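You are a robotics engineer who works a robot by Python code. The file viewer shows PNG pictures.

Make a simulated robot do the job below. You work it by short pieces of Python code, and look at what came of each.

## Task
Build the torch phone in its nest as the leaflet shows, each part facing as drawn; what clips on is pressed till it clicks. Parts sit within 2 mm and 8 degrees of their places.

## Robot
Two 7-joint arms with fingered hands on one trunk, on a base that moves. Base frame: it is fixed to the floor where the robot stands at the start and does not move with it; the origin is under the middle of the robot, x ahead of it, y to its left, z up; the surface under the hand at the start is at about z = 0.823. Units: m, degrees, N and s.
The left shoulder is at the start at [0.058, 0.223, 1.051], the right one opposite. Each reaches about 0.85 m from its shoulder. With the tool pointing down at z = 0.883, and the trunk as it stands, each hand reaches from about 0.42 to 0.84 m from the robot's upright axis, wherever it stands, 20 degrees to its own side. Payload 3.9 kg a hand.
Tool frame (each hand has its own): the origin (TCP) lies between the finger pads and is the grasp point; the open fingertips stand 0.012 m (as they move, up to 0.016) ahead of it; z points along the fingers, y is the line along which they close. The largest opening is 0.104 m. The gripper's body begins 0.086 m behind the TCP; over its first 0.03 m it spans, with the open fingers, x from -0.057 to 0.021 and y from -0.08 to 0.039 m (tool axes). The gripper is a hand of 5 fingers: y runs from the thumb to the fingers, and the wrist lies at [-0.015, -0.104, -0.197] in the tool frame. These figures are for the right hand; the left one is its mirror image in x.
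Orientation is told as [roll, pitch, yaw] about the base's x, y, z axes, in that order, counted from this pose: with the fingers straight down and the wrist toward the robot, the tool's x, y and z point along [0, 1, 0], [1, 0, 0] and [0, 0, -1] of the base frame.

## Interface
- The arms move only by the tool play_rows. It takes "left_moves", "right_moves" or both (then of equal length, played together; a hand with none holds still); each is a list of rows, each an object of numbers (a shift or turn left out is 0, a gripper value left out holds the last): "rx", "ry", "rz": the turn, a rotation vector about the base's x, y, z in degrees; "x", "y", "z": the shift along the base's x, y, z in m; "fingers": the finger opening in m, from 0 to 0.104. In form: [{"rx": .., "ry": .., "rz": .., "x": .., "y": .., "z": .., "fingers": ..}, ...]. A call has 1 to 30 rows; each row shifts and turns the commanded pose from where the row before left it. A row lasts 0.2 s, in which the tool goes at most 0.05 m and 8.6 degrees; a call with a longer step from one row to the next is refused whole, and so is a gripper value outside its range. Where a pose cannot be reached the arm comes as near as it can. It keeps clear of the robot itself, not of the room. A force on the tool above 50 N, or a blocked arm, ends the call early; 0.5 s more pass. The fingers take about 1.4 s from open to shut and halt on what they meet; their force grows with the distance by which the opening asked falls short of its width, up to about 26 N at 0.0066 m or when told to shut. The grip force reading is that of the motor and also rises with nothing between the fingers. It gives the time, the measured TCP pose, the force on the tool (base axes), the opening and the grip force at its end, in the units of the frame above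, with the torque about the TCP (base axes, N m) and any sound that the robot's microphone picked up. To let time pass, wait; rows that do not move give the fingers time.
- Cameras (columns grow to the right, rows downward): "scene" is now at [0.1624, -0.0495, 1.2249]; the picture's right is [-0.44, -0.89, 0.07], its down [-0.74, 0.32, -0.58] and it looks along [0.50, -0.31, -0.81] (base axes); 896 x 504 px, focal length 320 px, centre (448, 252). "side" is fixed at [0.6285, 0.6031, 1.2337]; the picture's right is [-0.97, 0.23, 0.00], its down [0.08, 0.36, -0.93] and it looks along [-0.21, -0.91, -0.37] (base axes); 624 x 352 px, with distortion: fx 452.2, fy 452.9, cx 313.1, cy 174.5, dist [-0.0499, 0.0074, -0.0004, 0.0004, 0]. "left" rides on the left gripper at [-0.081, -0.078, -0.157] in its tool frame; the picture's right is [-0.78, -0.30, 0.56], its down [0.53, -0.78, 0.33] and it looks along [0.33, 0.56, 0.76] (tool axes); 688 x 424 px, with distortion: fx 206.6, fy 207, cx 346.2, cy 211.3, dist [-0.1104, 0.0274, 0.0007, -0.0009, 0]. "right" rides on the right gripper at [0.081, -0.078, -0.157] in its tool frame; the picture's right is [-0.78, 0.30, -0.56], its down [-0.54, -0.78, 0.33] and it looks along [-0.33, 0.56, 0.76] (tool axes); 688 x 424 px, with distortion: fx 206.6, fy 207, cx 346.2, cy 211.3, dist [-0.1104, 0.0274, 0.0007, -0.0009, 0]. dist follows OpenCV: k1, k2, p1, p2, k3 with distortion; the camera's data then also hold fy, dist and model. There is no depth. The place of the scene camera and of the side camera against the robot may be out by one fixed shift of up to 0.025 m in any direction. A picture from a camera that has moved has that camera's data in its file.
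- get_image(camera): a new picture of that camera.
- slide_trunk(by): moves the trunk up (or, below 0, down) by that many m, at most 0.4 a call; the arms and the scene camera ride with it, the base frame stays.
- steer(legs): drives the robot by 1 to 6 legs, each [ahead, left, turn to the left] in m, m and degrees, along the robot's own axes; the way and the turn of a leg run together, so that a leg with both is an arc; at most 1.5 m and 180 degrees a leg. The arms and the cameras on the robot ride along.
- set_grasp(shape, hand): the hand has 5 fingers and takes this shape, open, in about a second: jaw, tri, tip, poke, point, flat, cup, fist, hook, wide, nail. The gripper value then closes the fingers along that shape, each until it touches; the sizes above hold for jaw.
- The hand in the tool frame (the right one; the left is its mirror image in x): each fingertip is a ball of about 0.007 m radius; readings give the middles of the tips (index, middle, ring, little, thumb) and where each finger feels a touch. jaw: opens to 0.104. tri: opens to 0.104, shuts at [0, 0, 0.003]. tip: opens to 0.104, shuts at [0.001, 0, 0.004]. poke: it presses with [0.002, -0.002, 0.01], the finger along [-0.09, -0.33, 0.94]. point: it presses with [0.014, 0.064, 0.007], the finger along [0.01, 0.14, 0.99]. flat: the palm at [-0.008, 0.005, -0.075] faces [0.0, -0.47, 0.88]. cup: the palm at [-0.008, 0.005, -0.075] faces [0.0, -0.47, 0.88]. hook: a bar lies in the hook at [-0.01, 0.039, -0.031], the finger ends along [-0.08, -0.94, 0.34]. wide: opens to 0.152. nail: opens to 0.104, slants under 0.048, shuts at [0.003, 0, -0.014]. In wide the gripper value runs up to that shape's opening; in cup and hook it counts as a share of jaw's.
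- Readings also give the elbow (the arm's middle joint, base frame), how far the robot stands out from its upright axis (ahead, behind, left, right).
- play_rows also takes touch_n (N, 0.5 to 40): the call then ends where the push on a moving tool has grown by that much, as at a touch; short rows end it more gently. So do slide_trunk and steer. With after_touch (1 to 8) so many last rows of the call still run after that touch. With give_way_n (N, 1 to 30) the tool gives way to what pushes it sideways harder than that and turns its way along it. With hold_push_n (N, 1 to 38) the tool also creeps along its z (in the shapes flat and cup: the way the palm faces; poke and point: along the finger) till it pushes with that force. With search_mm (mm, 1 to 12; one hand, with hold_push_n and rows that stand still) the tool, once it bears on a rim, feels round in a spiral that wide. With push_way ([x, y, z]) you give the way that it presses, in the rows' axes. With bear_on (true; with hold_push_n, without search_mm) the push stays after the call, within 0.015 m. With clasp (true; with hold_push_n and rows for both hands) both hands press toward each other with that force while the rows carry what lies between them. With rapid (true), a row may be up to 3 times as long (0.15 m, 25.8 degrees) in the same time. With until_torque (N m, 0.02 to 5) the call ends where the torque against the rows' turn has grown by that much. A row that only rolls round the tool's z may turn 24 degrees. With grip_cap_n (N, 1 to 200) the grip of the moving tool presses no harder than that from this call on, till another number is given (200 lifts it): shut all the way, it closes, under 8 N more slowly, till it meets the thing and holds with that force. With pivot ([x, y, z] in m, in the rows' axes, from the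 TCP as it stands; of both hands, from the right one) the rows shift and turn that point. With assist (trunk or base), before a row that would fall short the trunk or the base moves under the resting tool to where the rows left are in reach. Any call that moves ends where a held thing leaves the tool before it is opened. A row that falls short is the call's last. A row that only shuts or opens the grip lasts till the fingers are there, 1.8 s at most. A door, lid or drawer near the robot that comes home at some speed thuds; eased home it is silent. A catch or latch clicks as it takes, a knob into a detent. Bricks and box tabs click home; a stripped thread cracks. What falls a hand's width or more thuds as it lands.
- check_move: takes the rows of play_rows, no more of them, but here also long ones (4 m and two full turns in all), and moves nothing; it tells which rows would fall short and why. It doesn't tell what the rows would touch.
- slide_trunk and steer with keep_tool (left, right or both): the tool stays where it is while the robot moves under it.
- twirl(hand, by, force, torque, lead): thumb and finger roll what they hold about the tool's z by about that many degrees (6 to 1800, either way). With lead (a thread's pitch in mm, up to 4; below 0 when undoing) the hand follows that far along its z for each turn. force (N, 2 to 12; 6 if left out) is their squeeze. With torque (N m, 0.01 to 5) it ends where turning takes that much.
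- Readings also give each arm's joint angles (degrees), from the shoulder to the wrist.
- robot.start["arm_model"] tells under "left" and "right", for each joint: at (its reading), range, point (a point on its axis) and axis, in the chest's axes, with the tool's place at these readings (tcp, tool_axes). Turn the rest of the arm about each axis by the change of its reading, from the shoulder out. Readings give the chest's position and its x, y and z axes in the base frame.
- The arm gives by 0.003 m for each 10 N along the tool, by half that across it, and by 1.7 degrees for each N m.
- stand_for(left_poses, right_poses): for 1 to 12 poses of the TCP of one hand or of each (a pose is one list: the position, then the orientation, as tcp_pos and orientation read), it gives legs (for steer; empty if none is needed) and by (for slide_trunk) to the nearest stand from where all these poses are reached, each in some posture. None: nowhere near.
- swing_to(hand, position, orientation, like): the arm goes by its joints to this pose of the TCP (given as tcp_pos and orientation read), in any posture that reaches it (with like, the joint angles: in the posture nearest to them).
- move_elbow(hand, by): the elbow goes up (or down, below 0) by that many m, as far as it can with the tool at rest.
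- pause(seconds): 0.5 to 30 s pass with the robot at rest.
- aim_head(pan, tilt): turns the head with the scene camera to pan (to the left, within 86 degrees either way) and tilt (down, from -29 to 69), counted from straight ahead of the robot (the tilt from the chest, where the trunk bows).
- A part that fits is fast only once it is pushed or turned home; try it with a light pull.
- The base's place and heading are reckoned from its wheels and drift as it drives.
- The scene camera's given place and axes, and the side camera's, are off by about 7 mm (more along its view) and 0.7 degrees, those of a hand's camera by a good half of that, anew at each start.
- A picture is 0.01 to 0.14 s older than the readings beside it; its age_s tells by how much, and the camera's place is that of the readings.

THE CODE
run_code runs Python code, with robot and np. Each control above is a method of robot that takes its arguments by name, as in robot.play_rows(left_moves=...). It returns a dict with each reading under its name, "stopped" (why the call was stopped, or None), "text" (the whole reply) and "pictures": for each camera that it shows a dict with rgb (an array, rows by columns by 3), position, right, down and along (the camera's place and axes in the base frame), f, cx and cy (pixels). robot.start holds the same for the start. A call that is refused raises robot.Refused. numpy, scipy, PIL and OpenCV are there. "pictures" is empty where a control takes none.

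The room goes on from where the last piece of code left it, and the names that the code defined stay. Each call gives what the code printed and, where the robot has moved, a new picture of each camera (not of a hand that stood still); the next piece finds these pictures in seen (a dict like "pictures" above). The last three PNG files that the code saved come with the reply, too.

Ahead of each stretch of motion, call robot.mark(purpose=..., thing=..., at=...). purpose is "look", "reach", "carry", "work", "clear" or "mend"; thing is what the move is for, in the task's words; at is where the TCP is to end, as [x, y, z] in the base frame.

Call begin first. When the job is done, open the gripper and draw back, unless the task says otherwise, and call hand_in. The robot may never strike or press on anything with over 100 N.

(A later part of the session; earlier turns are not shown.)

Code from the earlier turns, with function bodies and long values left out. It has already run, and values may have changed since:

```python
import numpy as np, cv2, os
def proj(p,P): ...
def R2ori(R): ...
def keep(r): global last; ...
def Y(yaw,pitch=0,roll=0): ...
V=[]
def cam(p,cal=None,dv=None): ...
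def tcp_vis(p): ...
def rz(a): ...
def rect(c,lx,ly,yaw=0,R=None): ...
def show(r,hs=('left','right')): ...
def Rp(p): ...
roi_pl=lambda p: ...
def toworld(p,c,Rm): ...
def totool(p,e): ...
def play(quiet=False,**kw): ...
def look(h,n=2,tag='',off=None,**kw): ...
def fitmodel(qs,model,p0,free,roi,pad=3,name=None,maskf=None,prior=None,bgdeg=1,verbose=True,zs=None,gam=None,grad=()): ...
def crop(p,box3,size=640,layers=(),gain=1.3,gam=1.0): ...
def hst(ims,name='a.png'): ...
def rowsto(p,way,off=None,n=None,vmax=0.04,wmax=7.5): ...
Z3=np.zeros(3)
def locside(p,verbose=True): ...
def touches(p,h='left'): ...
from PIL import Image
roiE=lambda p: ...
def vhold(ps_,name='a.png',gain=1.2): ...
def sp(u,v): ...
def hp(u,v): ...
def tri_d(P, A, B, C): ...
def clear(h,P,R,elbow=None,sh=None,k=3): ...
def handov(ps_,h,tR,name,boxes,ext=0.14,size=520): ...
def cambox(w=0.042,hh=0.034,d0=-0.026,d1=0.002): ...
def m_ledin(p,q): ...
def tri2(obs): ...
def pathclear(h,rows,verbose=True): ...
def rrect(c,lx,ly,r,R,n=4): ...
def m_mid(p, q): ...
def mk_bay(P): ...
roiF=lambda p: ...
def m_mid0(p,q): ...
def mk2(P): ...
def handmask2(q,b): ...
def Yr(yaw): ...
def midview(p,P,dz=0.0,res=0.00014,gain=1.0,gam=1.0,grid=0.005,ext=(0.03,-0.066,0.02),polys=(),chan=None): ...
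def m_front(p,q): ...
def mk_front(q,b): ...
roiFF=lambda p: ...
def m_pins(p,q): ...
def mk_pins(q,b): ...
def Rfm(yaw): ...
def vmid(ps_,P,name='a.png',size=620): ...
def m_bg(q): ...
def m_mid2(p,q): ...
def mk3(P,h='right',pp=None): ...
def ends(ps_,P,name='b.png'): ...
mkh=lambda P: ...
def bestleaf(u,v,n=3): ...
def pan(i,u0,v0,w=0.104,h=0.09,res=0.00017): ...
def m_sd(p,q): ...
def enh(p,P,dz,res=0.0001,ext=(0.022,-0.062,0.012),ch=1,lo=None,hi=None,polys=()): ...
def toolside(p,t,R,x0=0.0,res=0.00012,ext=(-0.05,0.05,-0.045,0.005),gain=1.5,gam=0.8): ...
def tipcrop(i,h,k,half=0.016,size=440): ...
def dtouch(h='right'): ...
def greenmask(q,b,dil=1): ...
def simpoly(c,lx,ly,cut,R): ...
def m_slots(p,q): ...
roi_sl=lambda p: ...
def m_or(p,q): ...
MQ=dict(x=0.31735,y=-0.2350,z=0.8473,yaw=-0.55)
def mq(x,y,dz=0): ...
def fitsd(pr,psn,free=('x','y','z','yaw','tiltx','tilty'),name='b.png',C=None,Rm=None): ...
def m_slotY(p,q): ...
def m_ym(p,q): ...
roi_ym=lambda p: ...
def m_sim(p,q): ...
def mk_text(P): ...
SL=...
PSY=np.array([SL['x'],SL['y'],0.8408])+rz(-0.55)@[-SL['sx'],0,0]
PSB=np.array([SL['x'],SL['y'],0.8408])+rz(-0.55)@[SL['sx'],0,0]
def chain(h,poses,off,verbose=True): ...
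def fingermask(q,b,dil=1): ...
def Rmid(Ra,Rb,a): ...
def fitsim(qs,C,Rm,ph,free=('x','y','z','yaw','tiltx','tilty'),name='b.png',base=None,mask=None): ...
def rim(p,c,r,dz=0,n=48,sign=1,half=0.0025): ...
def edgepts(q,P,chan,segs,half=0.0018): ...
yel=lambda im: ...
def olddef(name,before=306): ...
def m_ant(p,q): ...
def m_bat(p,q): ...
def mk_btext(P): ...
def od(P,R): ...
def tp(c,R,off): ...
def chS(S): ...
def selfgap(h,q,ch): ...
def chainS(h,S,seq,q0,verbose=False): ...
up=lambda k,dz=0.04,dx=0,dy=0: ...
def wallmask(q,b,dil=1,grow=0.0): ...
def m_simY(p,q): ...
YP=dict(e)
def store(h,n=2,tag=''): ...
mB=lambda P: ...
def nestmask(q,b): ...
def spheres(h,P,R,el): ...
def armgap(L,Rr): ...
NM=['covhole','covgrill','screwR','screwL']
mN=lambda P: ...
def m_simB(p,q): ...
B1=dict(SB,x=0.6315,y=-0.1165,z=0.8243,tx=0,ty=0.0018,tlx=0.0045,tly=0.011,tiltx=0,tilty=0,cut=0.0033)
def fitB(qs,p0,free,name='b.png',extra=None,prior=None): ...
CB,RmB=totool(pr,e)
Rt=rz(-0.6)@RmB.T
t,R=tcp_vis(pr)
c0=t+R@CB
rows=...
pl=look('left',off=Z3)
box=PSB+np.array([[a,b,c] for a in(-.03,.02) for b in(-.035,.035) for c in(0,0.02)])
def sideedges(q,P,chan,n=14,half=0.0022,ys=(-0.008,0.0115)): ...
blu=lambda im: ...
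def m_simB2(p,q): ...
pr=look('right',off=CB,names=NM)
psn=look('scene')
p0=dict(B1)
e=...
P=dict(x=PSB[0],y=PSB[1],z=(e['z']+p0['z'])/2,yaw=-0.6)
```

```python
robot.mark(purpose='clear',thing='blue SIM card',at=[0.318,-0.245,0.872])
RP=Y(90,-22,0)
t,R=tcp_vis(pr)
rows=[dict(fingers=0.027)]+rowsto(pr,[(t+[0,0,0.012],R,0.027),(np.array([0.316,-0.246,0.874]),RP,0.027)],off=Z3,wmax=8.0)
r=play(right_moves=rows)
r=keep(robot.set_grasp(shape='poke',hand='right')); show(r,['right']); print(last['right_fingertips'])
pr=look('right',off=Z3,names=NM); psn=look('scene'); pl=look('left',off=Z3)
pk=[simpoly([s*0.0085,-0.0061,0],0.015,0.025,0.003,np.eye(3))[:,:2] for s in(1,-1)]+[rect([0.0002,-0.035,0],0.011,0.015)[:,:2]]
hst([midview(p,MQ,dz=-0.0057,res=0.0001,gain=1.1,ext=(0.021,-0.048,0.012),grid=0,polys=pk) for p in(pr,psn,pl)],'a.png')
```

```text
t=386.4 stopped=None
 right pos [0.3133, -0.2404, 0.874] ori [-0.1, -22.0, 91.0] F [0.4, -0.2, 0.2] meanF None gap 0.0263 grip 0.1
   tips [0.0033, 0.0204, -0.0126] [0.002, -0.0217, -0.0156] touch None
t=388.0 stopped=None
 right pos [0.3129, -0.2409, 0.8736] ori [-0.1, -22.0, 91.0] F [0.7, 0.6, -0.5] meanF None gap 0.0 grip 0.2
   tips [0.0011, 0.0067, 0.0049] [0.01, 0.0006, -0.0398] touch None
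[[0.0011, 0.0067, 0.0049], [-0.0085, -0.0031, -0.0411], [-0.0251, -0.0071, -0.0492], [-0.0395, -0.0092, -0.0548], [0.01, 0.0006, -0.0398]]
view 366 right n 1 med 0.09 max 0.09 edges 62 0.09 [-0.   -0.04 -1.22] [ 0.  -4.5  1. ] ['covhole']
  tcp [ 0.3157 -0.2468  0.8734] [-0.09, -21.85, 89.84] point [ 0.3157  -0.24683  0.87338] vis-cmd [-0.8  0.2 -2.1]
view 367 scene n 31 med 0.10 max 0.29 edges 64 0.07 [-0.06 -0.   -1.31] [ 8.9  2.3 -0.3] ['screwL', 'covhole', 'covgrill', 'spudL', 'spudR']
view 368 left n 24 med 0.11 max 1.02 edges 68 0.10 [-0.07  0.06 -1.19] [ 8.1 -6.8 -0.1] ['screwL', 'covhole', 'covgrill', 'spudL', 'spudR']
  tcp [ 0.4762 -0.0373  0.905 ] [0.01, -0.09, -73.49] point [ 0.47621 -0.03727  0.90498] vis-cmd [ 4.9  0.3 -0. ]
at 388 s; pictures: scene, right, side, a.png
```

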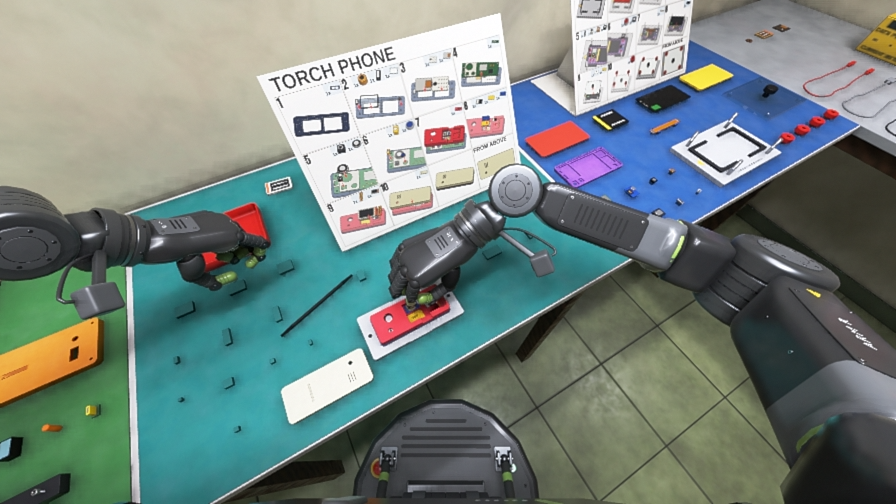

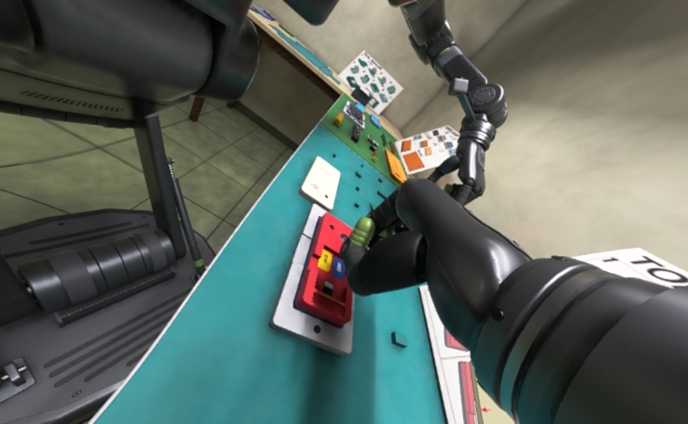

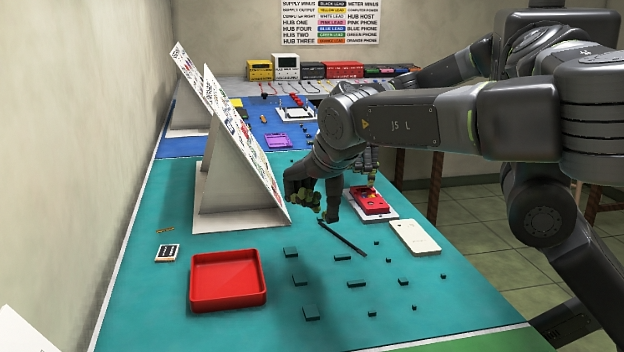

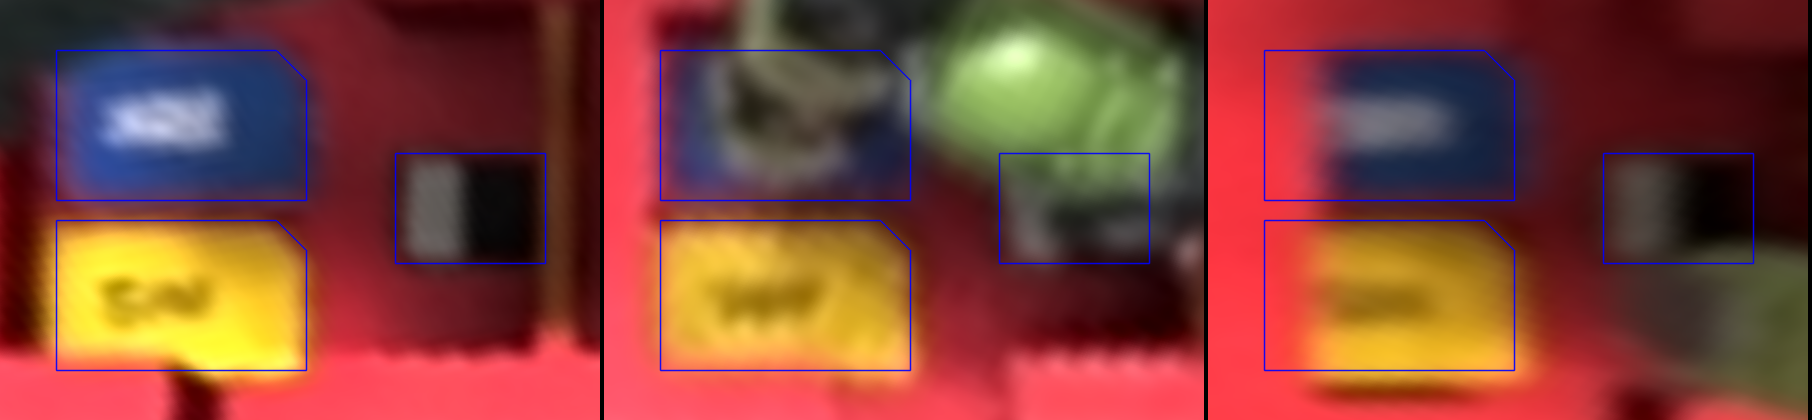

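```python
def darkmask(q,b): 
    im=q['rgbf'][b[1]:b[3],b[0]:b[2]]; g=(np.ptp(im,axis=2)<16)&(im.mean(2)<70)
    g=cv2.morphologyEx(g.astype(np.uint8),cv2.MORPH_OPEN,np.ones((3,3),np.uint8)); return cv2.dilate(g,np.ones((3,3),np.uint8))>0
def m_two(p,q):
    L=[]
    for k,lab in(('b','b'),('y','y')):
        P={kk:p[k+kk] for kk in('x','y','z','yaw')}; P.update(tiltx=p['tiltx'+k],tilty=p['tilty'+k]); P['yaw']=p['yaw'+k]
        c=np.array([P['x'],P['y'],P['z']]); R=Rp(P)
        L+=[(lab,simpoly(c,0.015,0.025,0.0033,R),None),('t'+k,rect(c+R@[0,0.002,0],0.0045,0.011,R=R),None)]
    return L
T0=dict(bx=PSB[0],by=PSB[1],bz=0.8416,byaw=0,yawb=-0.6,tiltxb=0,tiltyb=0,yx=0.3081,yy=-0.2408,yz=0.8418,yyaw=0,yawy=-0.6,tiltxy=0,tiltyy=2.5,blur=1.0)
roi2=lambda p:rect(np.r_[(PSB[:2]+PSY[:2])/2,0.8416],0.033,0.026,yaw=-0.6)
T1=fitmodel([cam(pr),cam(pl)],m_two,T0,['bx','by','bz','yawb','tiltxb','tiltyb','yx','yy','yz','yawy','tiltxy','tiltyy'],roi2,pad=2,bgdeg=2,grad=('b','y'),maskf=lambda q,b:fingermask(q,b)|wallmask(q,b,0)|darkmask(q,b),name='a.png',prior=dict(tiltxb=(0,2),tiltyb=(0,3),tiltxy=(0,2),tiltyy=(0,3))); print(PSB,PSY)
```

```text
bx=326.07(0.07) by=-241.98(0.12) bz=842.05(0.11) yawb=0.49(0.83) tiltxb=-1.48(0.69) tiltyb=-3.47(1.51) yx=308.04(0.07) yy=-241.27(0.13) yz=842.12(0.12) yawy=-0.87(0.45) tiltxy=-0.39(0.48) tiltyy=2.57(1.00) rms 7.3
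[ 0.32583358 -0.2412507   0.8408    ] [ 0.30881711 -0.24108735  0.8408    ]
at 388 s; pictures: a.png
```

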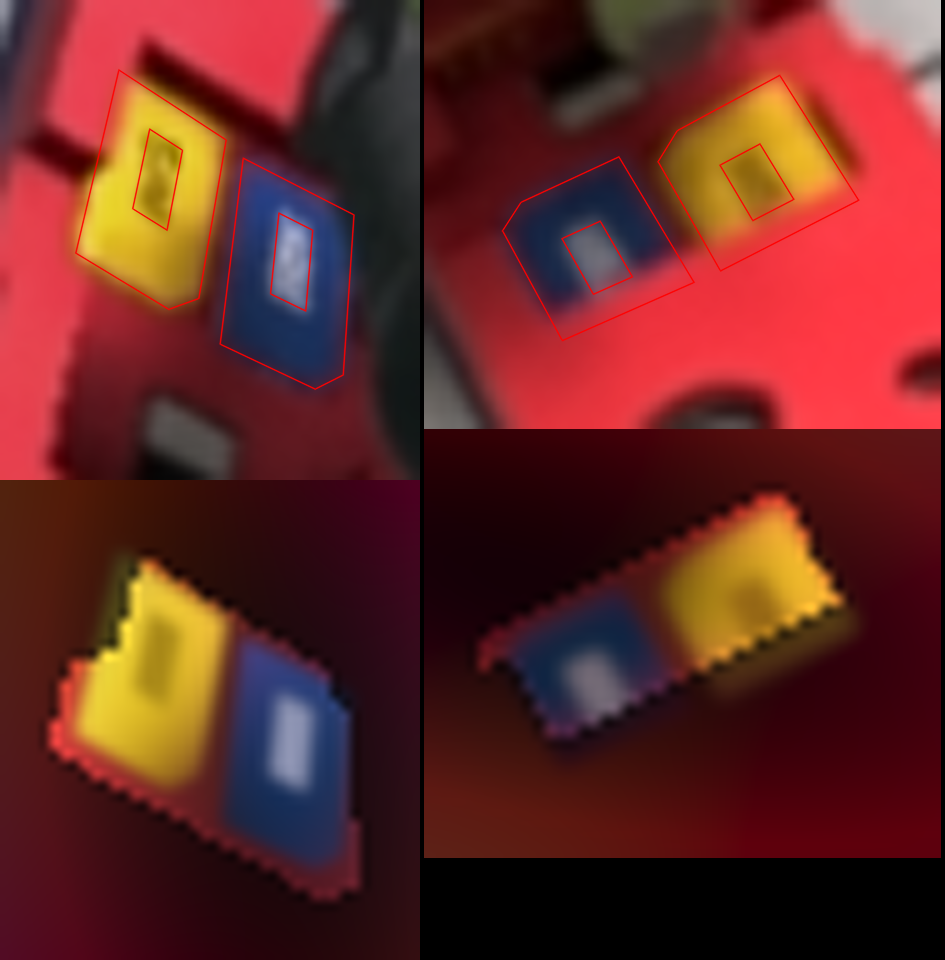

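```python
BALL=np.array([0.0013,0.0055,0.0042])
robot.mark(purpose='work',thing='yellow SIM card',at=[0.310,-0.250,0.851])
tg=mq(-0.0085,-0.008); 
rows=rowsto(pr,[(np.r_[tg[:2],0.859],RP),(np.r_[tg[:2],0.8515],RP)],off=BALL,n=2)
r=play(right_moves=rows)
pr=look('right',off=BALL,names=NM)
r=play(right_moves=[dict(z=-0.0015),dict(),dict(),dict()],hold_push_n=2.5,push_way=[0,0,-1]); dtouch()
pr1=look('right',off=BALL,names=NM); print(touches(pr1,'right'))
```

```text
t=388.9 stopped=None
 right pos [0.3072, -0.2427, 0.8534] ori [-0.3, -22.4, 91.7] F [0.9, 0.9, 0.6] meanF None gap 0.0 grip 0.0
   tips [0.0019, 0.0011, 0.0029] [0.0057, -0.0031, -0.041] touch None
view 369 right n 1 med 0.09 max 0.09 edges 50 0.11 [ 0.02 -0.   -1.22] [ 0.2 -3.4 -0. ] ['covhole']
  tcp [ 0.3105 -0.2483  0.854 ] [-0.39, -22.29, 90.5] point [ 0.30914 -0.24161  0.85218] vis-cmd [-0.4  1.6 -1.4]
t=390.2 stopped=None
 right pos [0.3068, -0.2422, 0.8499] ori [-0.4, -22.3, 91.6] F [-0.8, 1.3, 4.4] meanF [0.46, -0.25, 1.57] gap 0.0 grip 0.1
   tips [0.002, -0.0002, 0.0028] [0.0057, -0.0031, -0.041] touch [[0.0042, 0.0022, 0.0095], None, None, None, None]
   d [2.2 2.4 6.7] None
view 370 right n 1 med 0.06 max 0.06 edges 49 0.10 [ 0.04 -0.   -1.23] [-1.7 -2.6  0.5] ['covhole']
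  tcp [ 0.3103 -0.248   0.8495] [-0.38, -22.3, 90.45] point [ 0.30898 -0.24128  0.84771] vis-cmd [0. 0. 0.]
[[306.1, -242.3, 841.5], None, None, None, None]
at 390 s; pictures: scene, right, side
```

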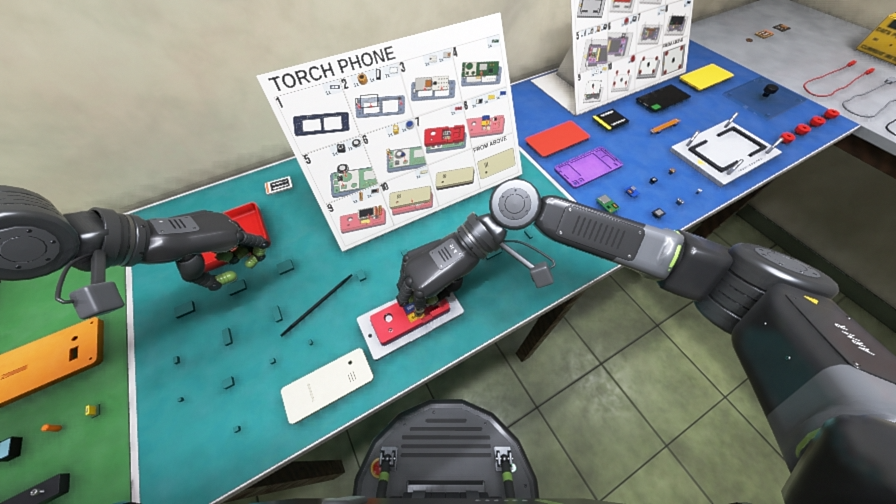

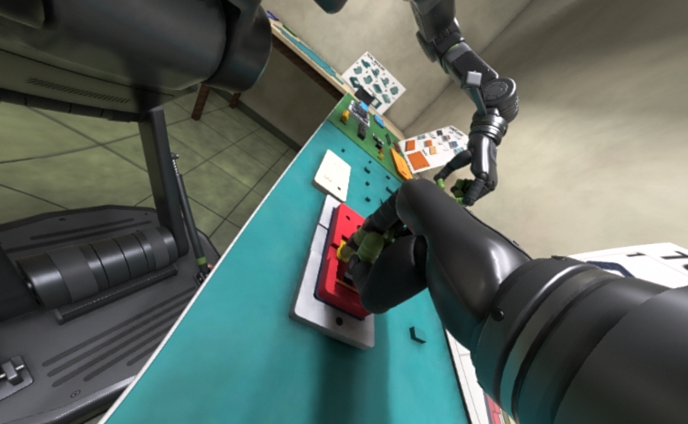

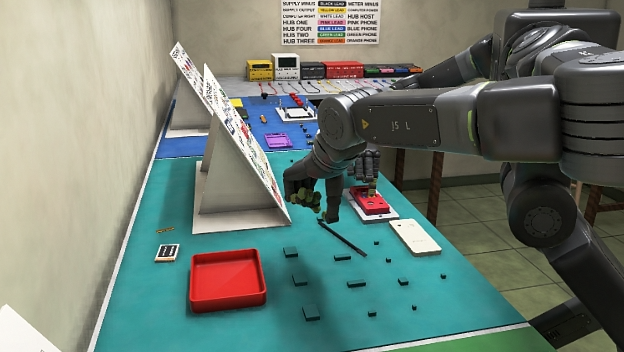

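```python
r=play(right_moves=[dict(x=0.0008,y=-0.0001)]*3+[dict(),dict()],hold_push_n=2.0,push_way=[0,0,-1]); dtouch()
pr=look('right',off=BALL,names=NM); psn=look('scene'); pl=look('left',off=Z3); print(touches(pr,'right'))
hst([midview(p,MQ,dz=-0.0057,res=0.0001,gain=1.2,ext=(0.021,-0.048,0.012),grid=0,polys=pk) for p in(pr1,pr,psn)],'a.png')
hst([midview(p,MQ,dz=-0.0057,res=0.0001,gain=1.2,ext=(0.021,-0.048,0.012),grid=0,polys=pk) for p in(V[368],pl)],'b.png')
```

```text
t=391.5 stopped=None
 right pos [0.3084, -0.2431, 0.851] ori [-0.3, -22.3, 91.7] F [-0.5, -0.7, 3.0] meanF [-0.27, -0.07, 2.69] gap 0.0 grip 0.0
   tips [0.0016, 0.0009, 0.0032] [0.0057, -0.0031, -0.041] touch [[0.005, 0.004, 0.0113], None, None, None, None]
   d [3.4 3.1 8.1] None
view 371 right n 1 med 0.10 max 0.10 edges 49 0.07 [ 0.07  0.01 -1.17] [-0.7 -4.1  0.7] ['covhole']
  tcp [ 0.3129 -0.2485  0.8497] [-0.43, -22.36, 90.43] point [ 0.31158 -0.24179  0.84788] vis-cmd [0. 0. 0.]
view 372 scene n 31 med 0.09 max 0.49 edges 61 0.10 [-0.05 -0.   -1.3 ] [ 8.9  2.4 -0.2] ['screwL', 'covhole', 'covgrill', 'spudL', 'spudR']
view 373 left n 23 med 0.10 max 0.88 edges 72 0.11 [-0.03  0.07 -1.2 ] [ 8.2 -6.8  0.2] ['screwL', 'covhole', 'covgrill', 'spudL', 'spudR']
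  tcp [ 0.476  -0.0373  0.9052] [0.03, -0.06, -73.5] point [ 0.47605 -0.03731  0.9052 ] vis-cmd [4.8 0.3 0.2]
[[307.9, -240.5, 840.7], None, None, None, None]
at 392 s; pictures: scene, side, a.png, b.png
```

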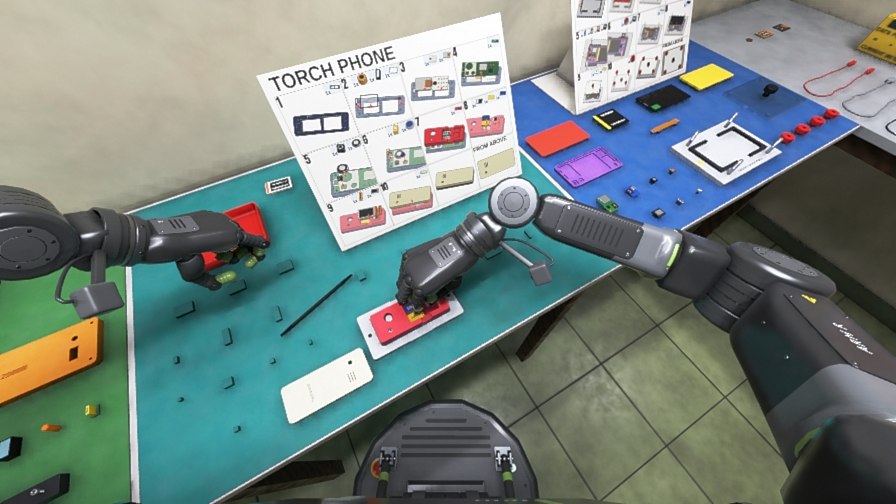

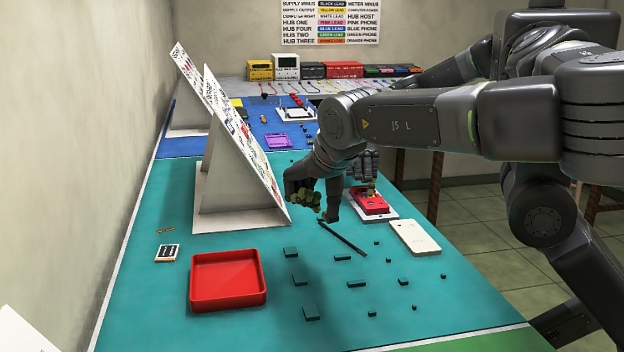

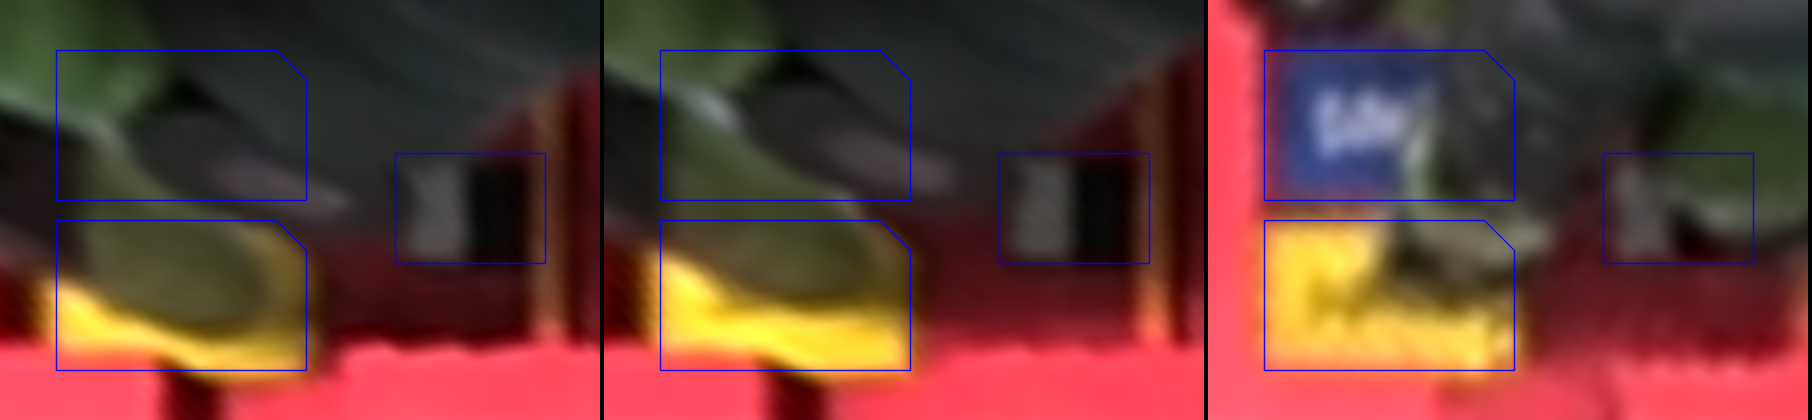

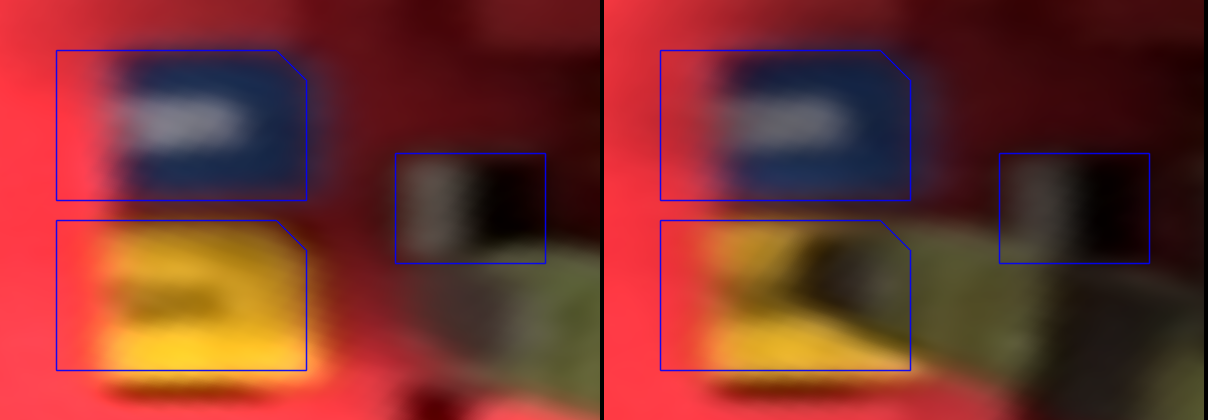

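```python
BALL=np.array([0.0018,0.0005,0.003]); RP=Y(90,-38,0)
t,R=tcp_vis(pr); c0=t+R@BALL; print(c0)
tg=mq(-0.0085,-0.007)
rows=rowsto(pr,[(c0+[0,0,0.0035],Rmid(R,RP,0.3)),(np.r_[tg[:2],c0[2]+0.0035],RP)],off=BALL,n=3)
print(pathclear('right',rows)); txt=robot.check_move(right_moves=rows)['text']; print(txt[:300])
```

```text
[ 0.31110612 -0.24687437  0.84708712]
0 [ 0.311 -0.248  0.854] [ 55  31 -72  99 118 -62 -73] 0 [ 0.07 -0.58  0.98] [(19, 'table', 'thumbIP'), (158, 'leaflet', 'little')]
1 [ 0.31  -0.246  0.854] [ 52  31 -70  97 122 -63 -78] 0 [ 0.06 -0.58  0.97] [(15, 'table', 'thumbIP'), (158, 'leaflet', 'little')]
2 [ 0.308 -0.244  0.854] [ 49  30 -68  95 126 -64 -83] 0 [ 0.05 -0.57  0.96] [(10, 'table', 'thumbIP'), (156, 'leaflet', 'wrist')]
[19, 15, 10]
every row is in reach
right fingertips at the last pose, as now bent (base frame): [[0.305, -0.236, 0.851], [0.317, -0.271, 0.887], [0.333, -0.278, 0.892], [0.346, -0.283, 0.896], [0.302, -0.267, 0.883]]
at 392 s; pictures: scene, side
```

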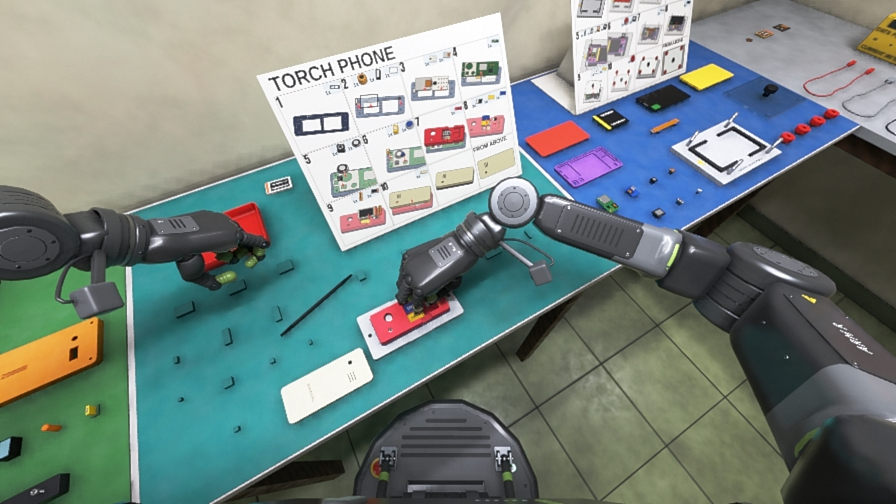

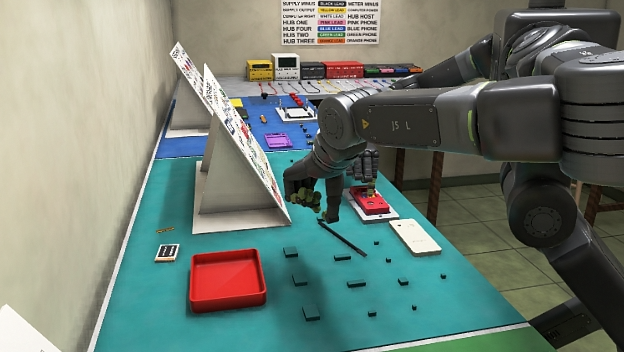

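```python
r=play(right_moves=rows,quiet=True)
r=play(right_moves=[dict(z=-0.002),dict(),dict(),dict(),dict()],hold_push_n=1.8,push_way=[0,0,-1]); dtouch()
pr1=look('right',off=BALL,names=NM); psn=look('scene'); print(touches(pr1,'right'))
box=mq(0,-0.02)+np.array([[a,b,c] for a in(-.035,.035) for b in(-.07,.04) for c in(0,0.03)])
sd=store('side'); locside(sd)
hst([crop(pr1,box,size=600,gain=1.3),crop(psn,box,size=600,gain=1.3),crop(sd,box,size=400,gain=1.3)],'a.png')
```

```text
t=393.8 stopped=None
 right pos [0.3076, -0.2386, 0.8491] ori [0.3, -37.9, 91.0] F [0.8, 0.2, 1.8] meanF [-0.04, -0.31, 1.08] gap 0.0 grip 0.0
   tips [0.0024, 0.0, 0.003] [0.0057, -0.0031, -0.041] touch [[0.003, -0.0028, 0.0078], None, None, None, None]
   d [ 0.6 -2.8  4.8] None
view 374 right n 0 med 0.00 max 0.00 edges 45 0.06 [ 0.12  0.02 -1.22] [-1.8 -3.5  0.2] []
  tcp [ 0.3106 -0.244   0.8486] [0.26, -37.86, 89.8] point [ 0.30883 -0.24175  0.84659] vis-cmd [0. 0. 0.]
view 375 scene n 32 med 0.09 max 0.49 edges 63 0.12 [-0.05 -0.01 -1.3 ] [ 8.8  2.3 -0.3] ['screwL', 'covhole', 'covgrill', 'spudL', 'spudR']
[[307.6, -241.4, 840.8], None, None, None, None]
view 376 side n 0 med 0.00 max 0.00 edges 68 0.19 [-0.37  0.29  0.08] [ 6.6 -0.8  3.3] []
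at 394 s; pictures: scene, right, side, a.png
```

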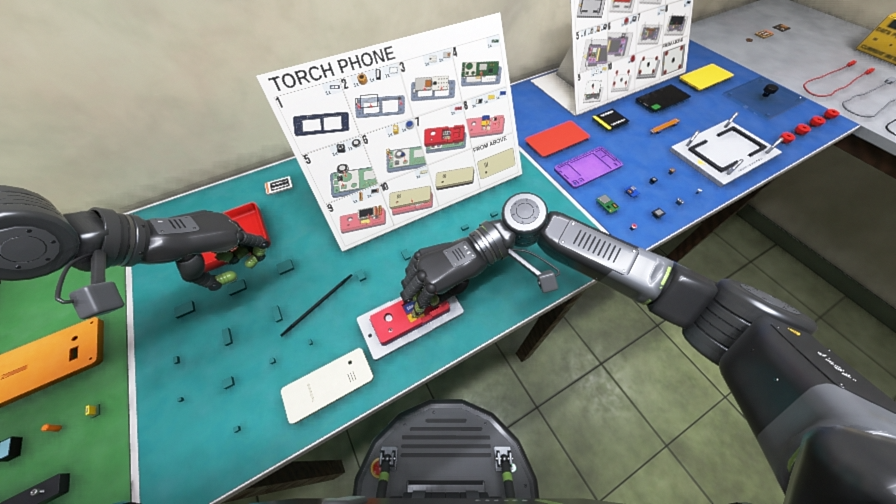

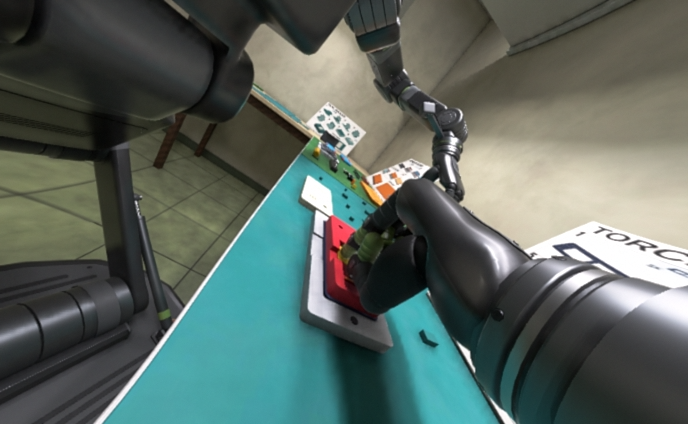

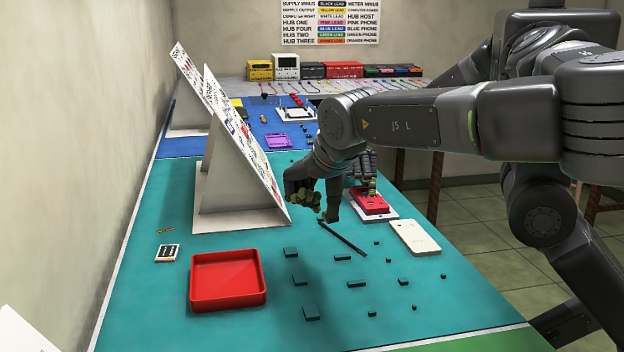

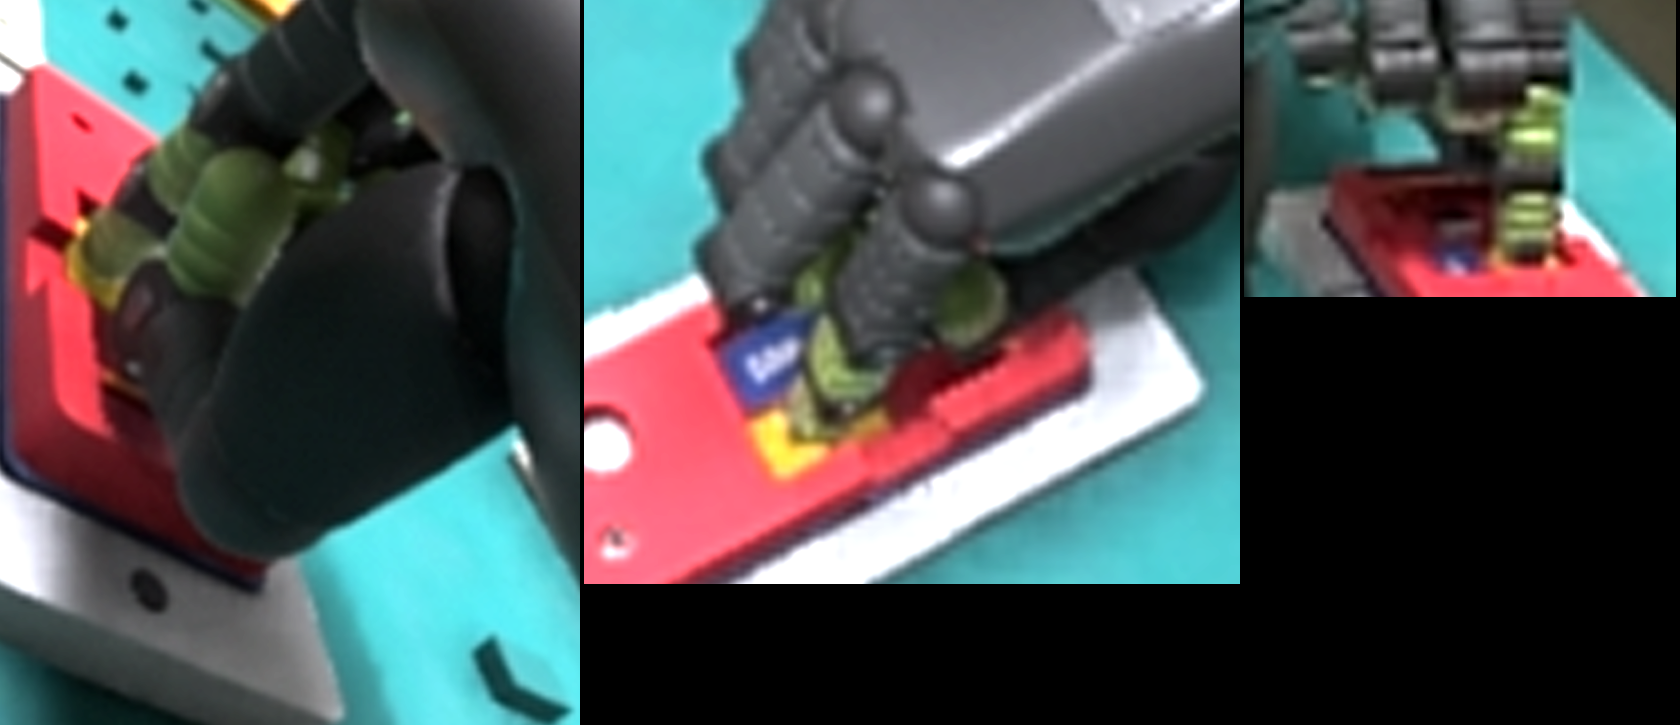

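```python
import inspect
robot.mark(purpose='work',thing='yellow SIM',at=[0.3126,-0.244,0.848])
r=play(right_moves=[dict(x=0.0008)]*3+[dict()],hold_push_n=2,push_way=[0,0,-1])
p=look('right',off=BALL,names=NM); print(touches(p,'right'))
s=look('scene')
pk=[[( (v[0]-MQ['x']),(v[1]-MQ['y'])) for v in rect(np.r_[c[:2],0],0.015,0.025,yaw=0)] for c in (PSY,PSB)] if 'pk' not in globals() else pk
Image.fromarray(np.vstack([midview(p,MQ,dz=-0.0057,polys=pk,grid=0,gain=1.2),midview(s,MQ,dz=-0.0057,polys=pk,grid=0,gain=1.2)])).save('a.png')
```

```text
t=394.8 stopped=None
 right pos [0.3093, -0.2389, 0.8474] ori [0.3, -37.9, 91.0] F [-0.9, -0.4, 1.2] meanF None gap 0.0 grip 0.0
   tips [0.0021, 0.0004, 0.0024] [0.0057, -0.0031, -0.041] touch [[0.0023, -0.0027, 0.0079], None, None, None, None]
view 377 right n 0 med 0.00 max 0.00 edges 46 0.06 [ 0.06  0.01 -1.17] [-1.4 -2.6 -0.4] []
  tcp [ 0.3123 -0.2441  0.8482] [0.25, -37.87, 89.78] point [ 0.31046 -0.24183  0.84612] vis-cmd [0. 0. 0.]
[[309.9, -241.3, 840.3], None, None, None, None]
view 378 scene n 32 med 0.09 max 0.32 edges 66 0.11 [-0.05 -0.01 -1.3 ] [ 8.9  2.3 -0.3] ['screwL', 'covhole', 'covgrill', 'spudL', 'spudR']
at 395 s; pictures: scene, side, a.png
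```

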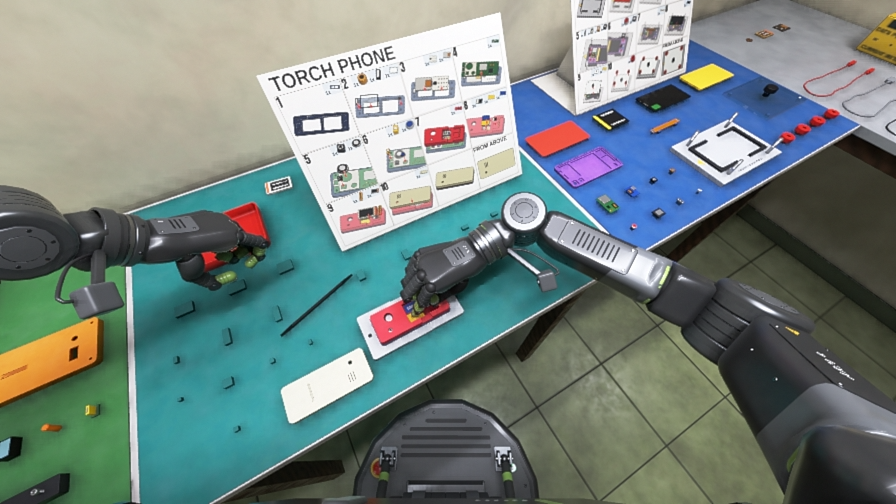

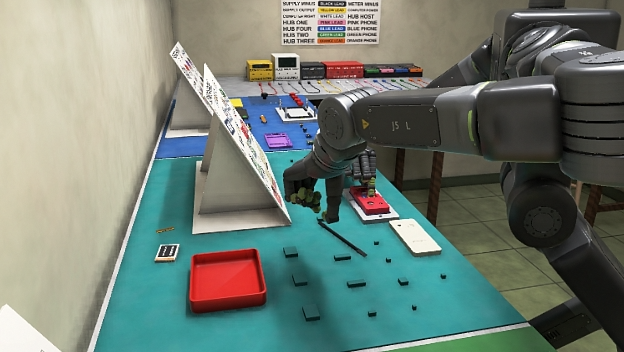

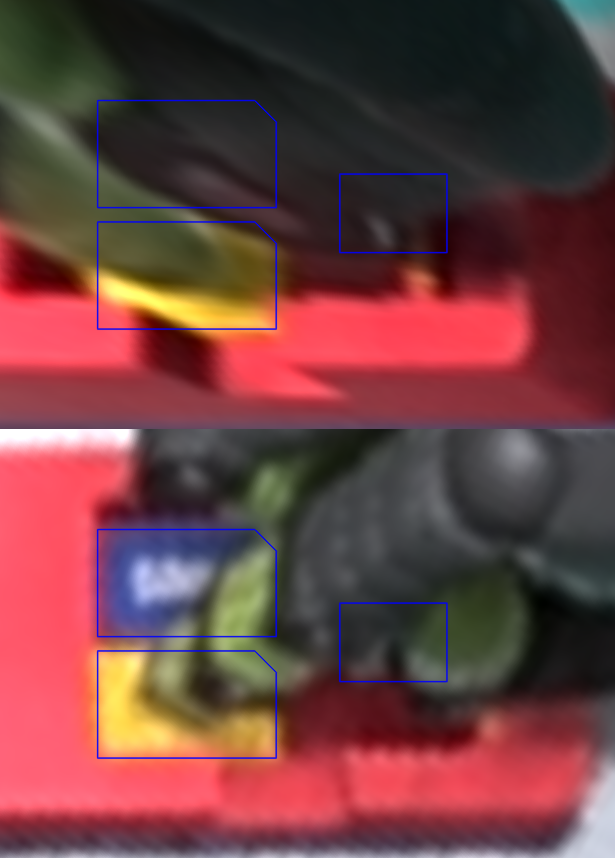

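```python
r=play(right_moves=[dict()]*5,hold_push_n=7,push_way=[0,0,-1])
p=look('right',off=BALL,names=NM); print(touches(p,'right'))
t,R=tcp_vis(p); b=t+R@BALL; print(b, mq(0.008,-0.007))
```

```text
t=396.4 stopped=None
 right pos [0.3087, -0.2387, 0.848] ori [0.2, -38.0, 90.9] F [-0.3, -0.7, 7.1] meanF [-0.77, -0.75, 5.45] gap 0.0 grip 0.0
   tips [0.0021, 0.0019, 0.0031] [0.0057, -0.0031, -0.041] touch [[0.0036, 0.001, 0.0093], None, None, None, None]
view 379 right n 0 med 0.00 max 0.00 edges 45 0.05 [ 0.13  0.02 -1.24] [-1.  -3.2  0.2] []
  tcp [ 0.3127 -0.2444  0.8465] [0.04, -38.1, 89.92] point [ 0.31086 -0.2422   0.84444] vis-cmd [0. 0. 0.]
[[309.1, -237.9, 839.8], None, None, None, None]
[ 0.31086033 -0.24220346  0.84444161] [ 0.32528244 -0.24207647  0.8473    ]
at 396 s; pictures: scene, side
```

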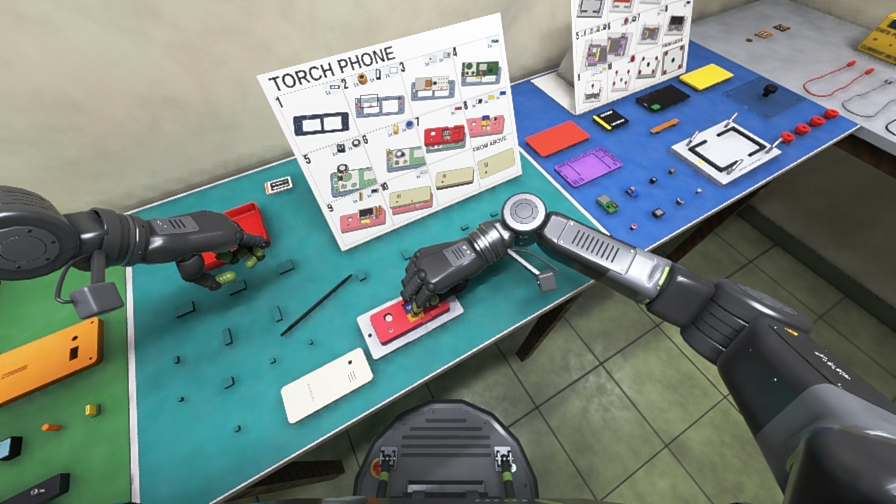

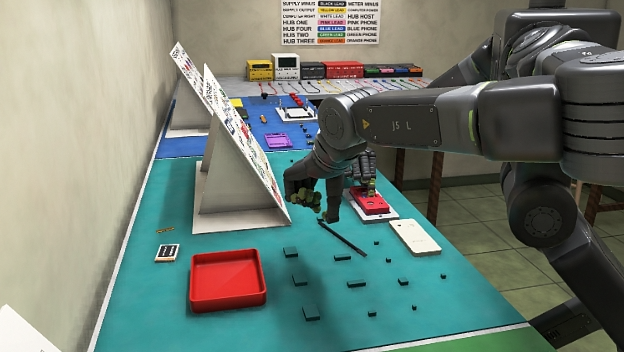

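```python
robot.mark(purpose='reach',thing='blue SIM',at=[0.327,-0.2445,0.860])
r=play(right_moves=[dict(z=0.009),dict(z=0.006,x=0.0143),dict()])
p=look('right',off=BALL,names=NM); s=look('scene')
Image.fromarray(np.vstack([midview(p,MQ,dz=-0.0057,polys=pk,grid=0,gain=1.2),midview(s,MQ,dz=-0.0057,polys=pk,grid=0,gain=1.2)])).save('a.png')
```

```text
t=397.5 stopped=None
 right pos [0.3234, -0.2398, 0.8599] ori [0.2, -37.9, 91.0] F [-0.1, 0.6, 0.6] meanF None gap 0.0 grip 0.0
   tips [0.0024, -0.0014, 0.0029] [0.0057, -0.0031, -0.041] touch None
view 380 right n 0 med 0.00 max 0.00 edges 48 0.07 [ 0.04  0.   -1.23] [-1.4 -3.1  0.8] []
  tcp [ 0.3268 -0.2452  0.8587] [0.23, -37.89, 89.81] point [ 0.32501 -0.24298  0.85664] vis-cmd [-0.1 -0.8 -2.8]
view 381 scene n 32 med 0.08 max 0.46 edges 66 0.10 [-0.04 -0.   -1.29] [ 8.9  2.2 -0.3] ['screwL', 'covhole', 'covgrill', 'spudL', 'spudR']
at 398 s; pictures: scene, right, side, a.png
```

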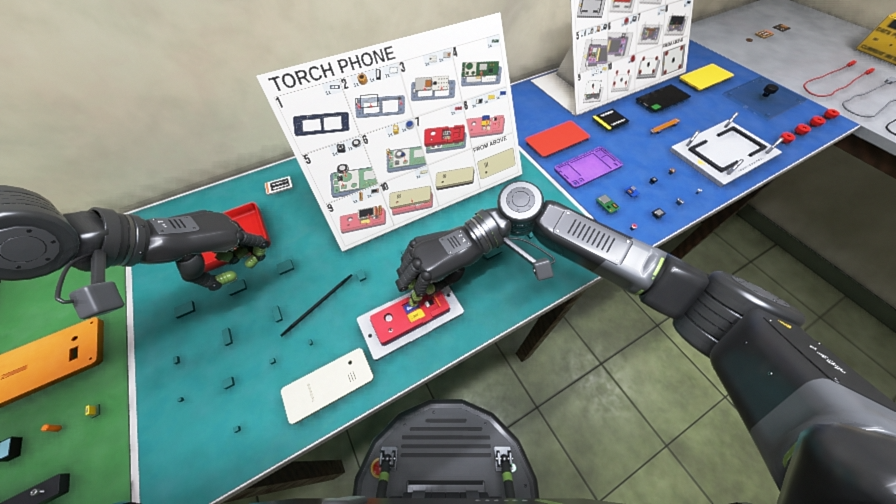

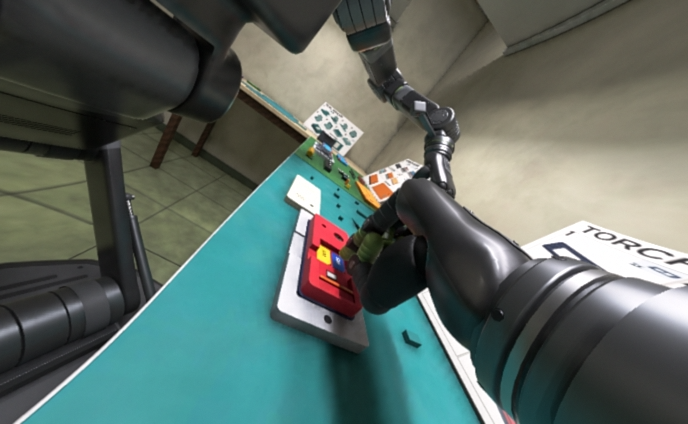

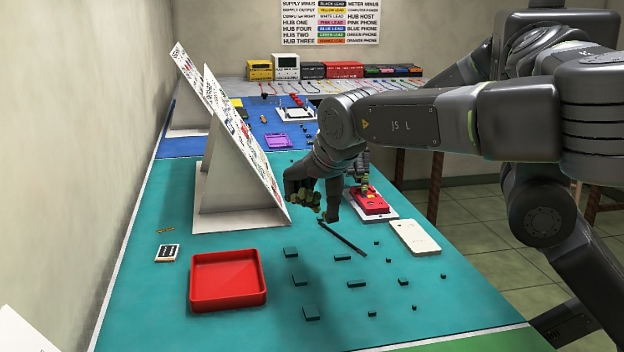

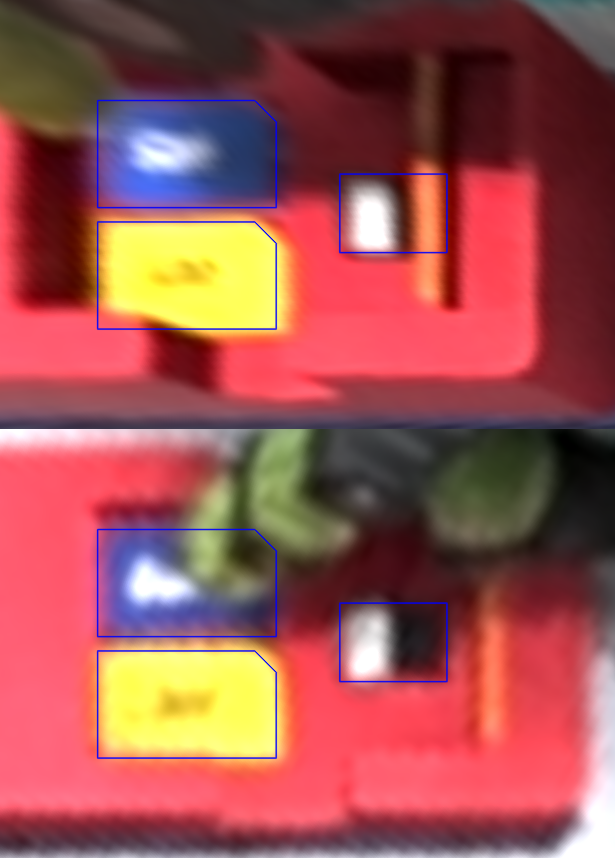

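```python
for i in range(len(V)-22,len(V)): print(i,V[i]['cam'],np.round(cam(V[i])['position'],3))
```

```text
360 scene [ 0.115 -0.189  1.337]
361 left [0.375 0.012 1.058]
362 right [ 0.282 -0.321  1.018]
363 scene [ 0.115 -0.189  1.337]
364 right [ 0.281 -0.321  1.018]
365 scene [ 0.115 -0.189  1.337]
366 right [ 0.227 -0.381  0.992]
367 scene [ 0.114 -0.189  1.337]
368 left [0.375 0.012 1.058]
369 right [ 0.223 -0.384  0.971]
370 right [ 0.222 -0.384  0.967]
371 right [ 0.225 -0.385  0.967]
372 scene [ 0.114 -0.19   1.337]
373 left [0.375 0.011 1.059]
374 right [ 0.223 -0.406  0.926]
375 scene [ 0.114 -0.19   1.337]
376 side [0.635 0.602 1.237]
377 right [ 0.224 -0.406  0.925]
378 scene [ 0.114 -0.19   1.337]
379 right [ 0.225 -0.407  0.923]
380 right [ 0.239 -0.407  0.936]
381 scene [ 0.114 -0.19   1.337]
at 398 s; pictures: none, as the robot has not moved
```

```python
pl=look('left')
def m_y(p,q):
    P=dict(x=p['yx'],y=p['yy'],z=p['yz'],yaw=p['yawy'],tiltx=p['tiltxy'],tilty=p['tiltyy']); c=np.array([P['x'],P['y'],P['z']]); R=Rp(P)
    return [('y',simpoly(c,0.015,0.025,0.0033,R),None),('ty',rect(c+R@[0,0.002,0],0.0045,0.011,R=R),None)]
for i in (363,365,381):
    print(i,end=' '); fitmodel([cam(V[i])],m_two,dict(T0,bx=0.3261,by=-0.242,bz=0.842),['yx','yy','yawy'],lambda p:rect(np.r_[PSY[:2]+[-0.0005,0],0.8416],0.015,0.026,yaw=-0.6),pad=2,maskf=greenmask)
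ims=[midview(V[i],MQ,dz=-0.0057,polys=pk,grid=0,gain=1.1,ext=(0.024,-0.05,0.014),res=0.00012) for i in (363,381,361,len(V)-1)]
Image.fromarray(np.vstack([np.hstack(ims[:2]),np.hstack(ims[2:])])).save('a.png')
```

```text
view 382 left n 24 med 0.10 max 1.04 edges 69 0.11 [-0.07  0.06 -1.18] [ 8.2 -6.7 -0.1] ['screwL', 'covhole', 'covgrill', 'spudL', 'spudR']
  tcp [ 0.4762 -0.0372  0.9051] [0.03, -0.09, -73.48] point [ 0.47327 -0.03807  0.91205] vis-cmd [4.9 0.3 0.1]
363 yx=308.27(0.17) yy=-241.17(0.20) yawy=-2.04(1.62) rms 14.3
365 yx=308.23(0.16) yy=-241.11(0.21) yawy=-1.00(1.60) rms 14.9
381 yx=309.04(0.13) yy=-241.80(0.16) yawy=-2.05(1.28) rms 11.8
at 398 s; pictures: a.png
```

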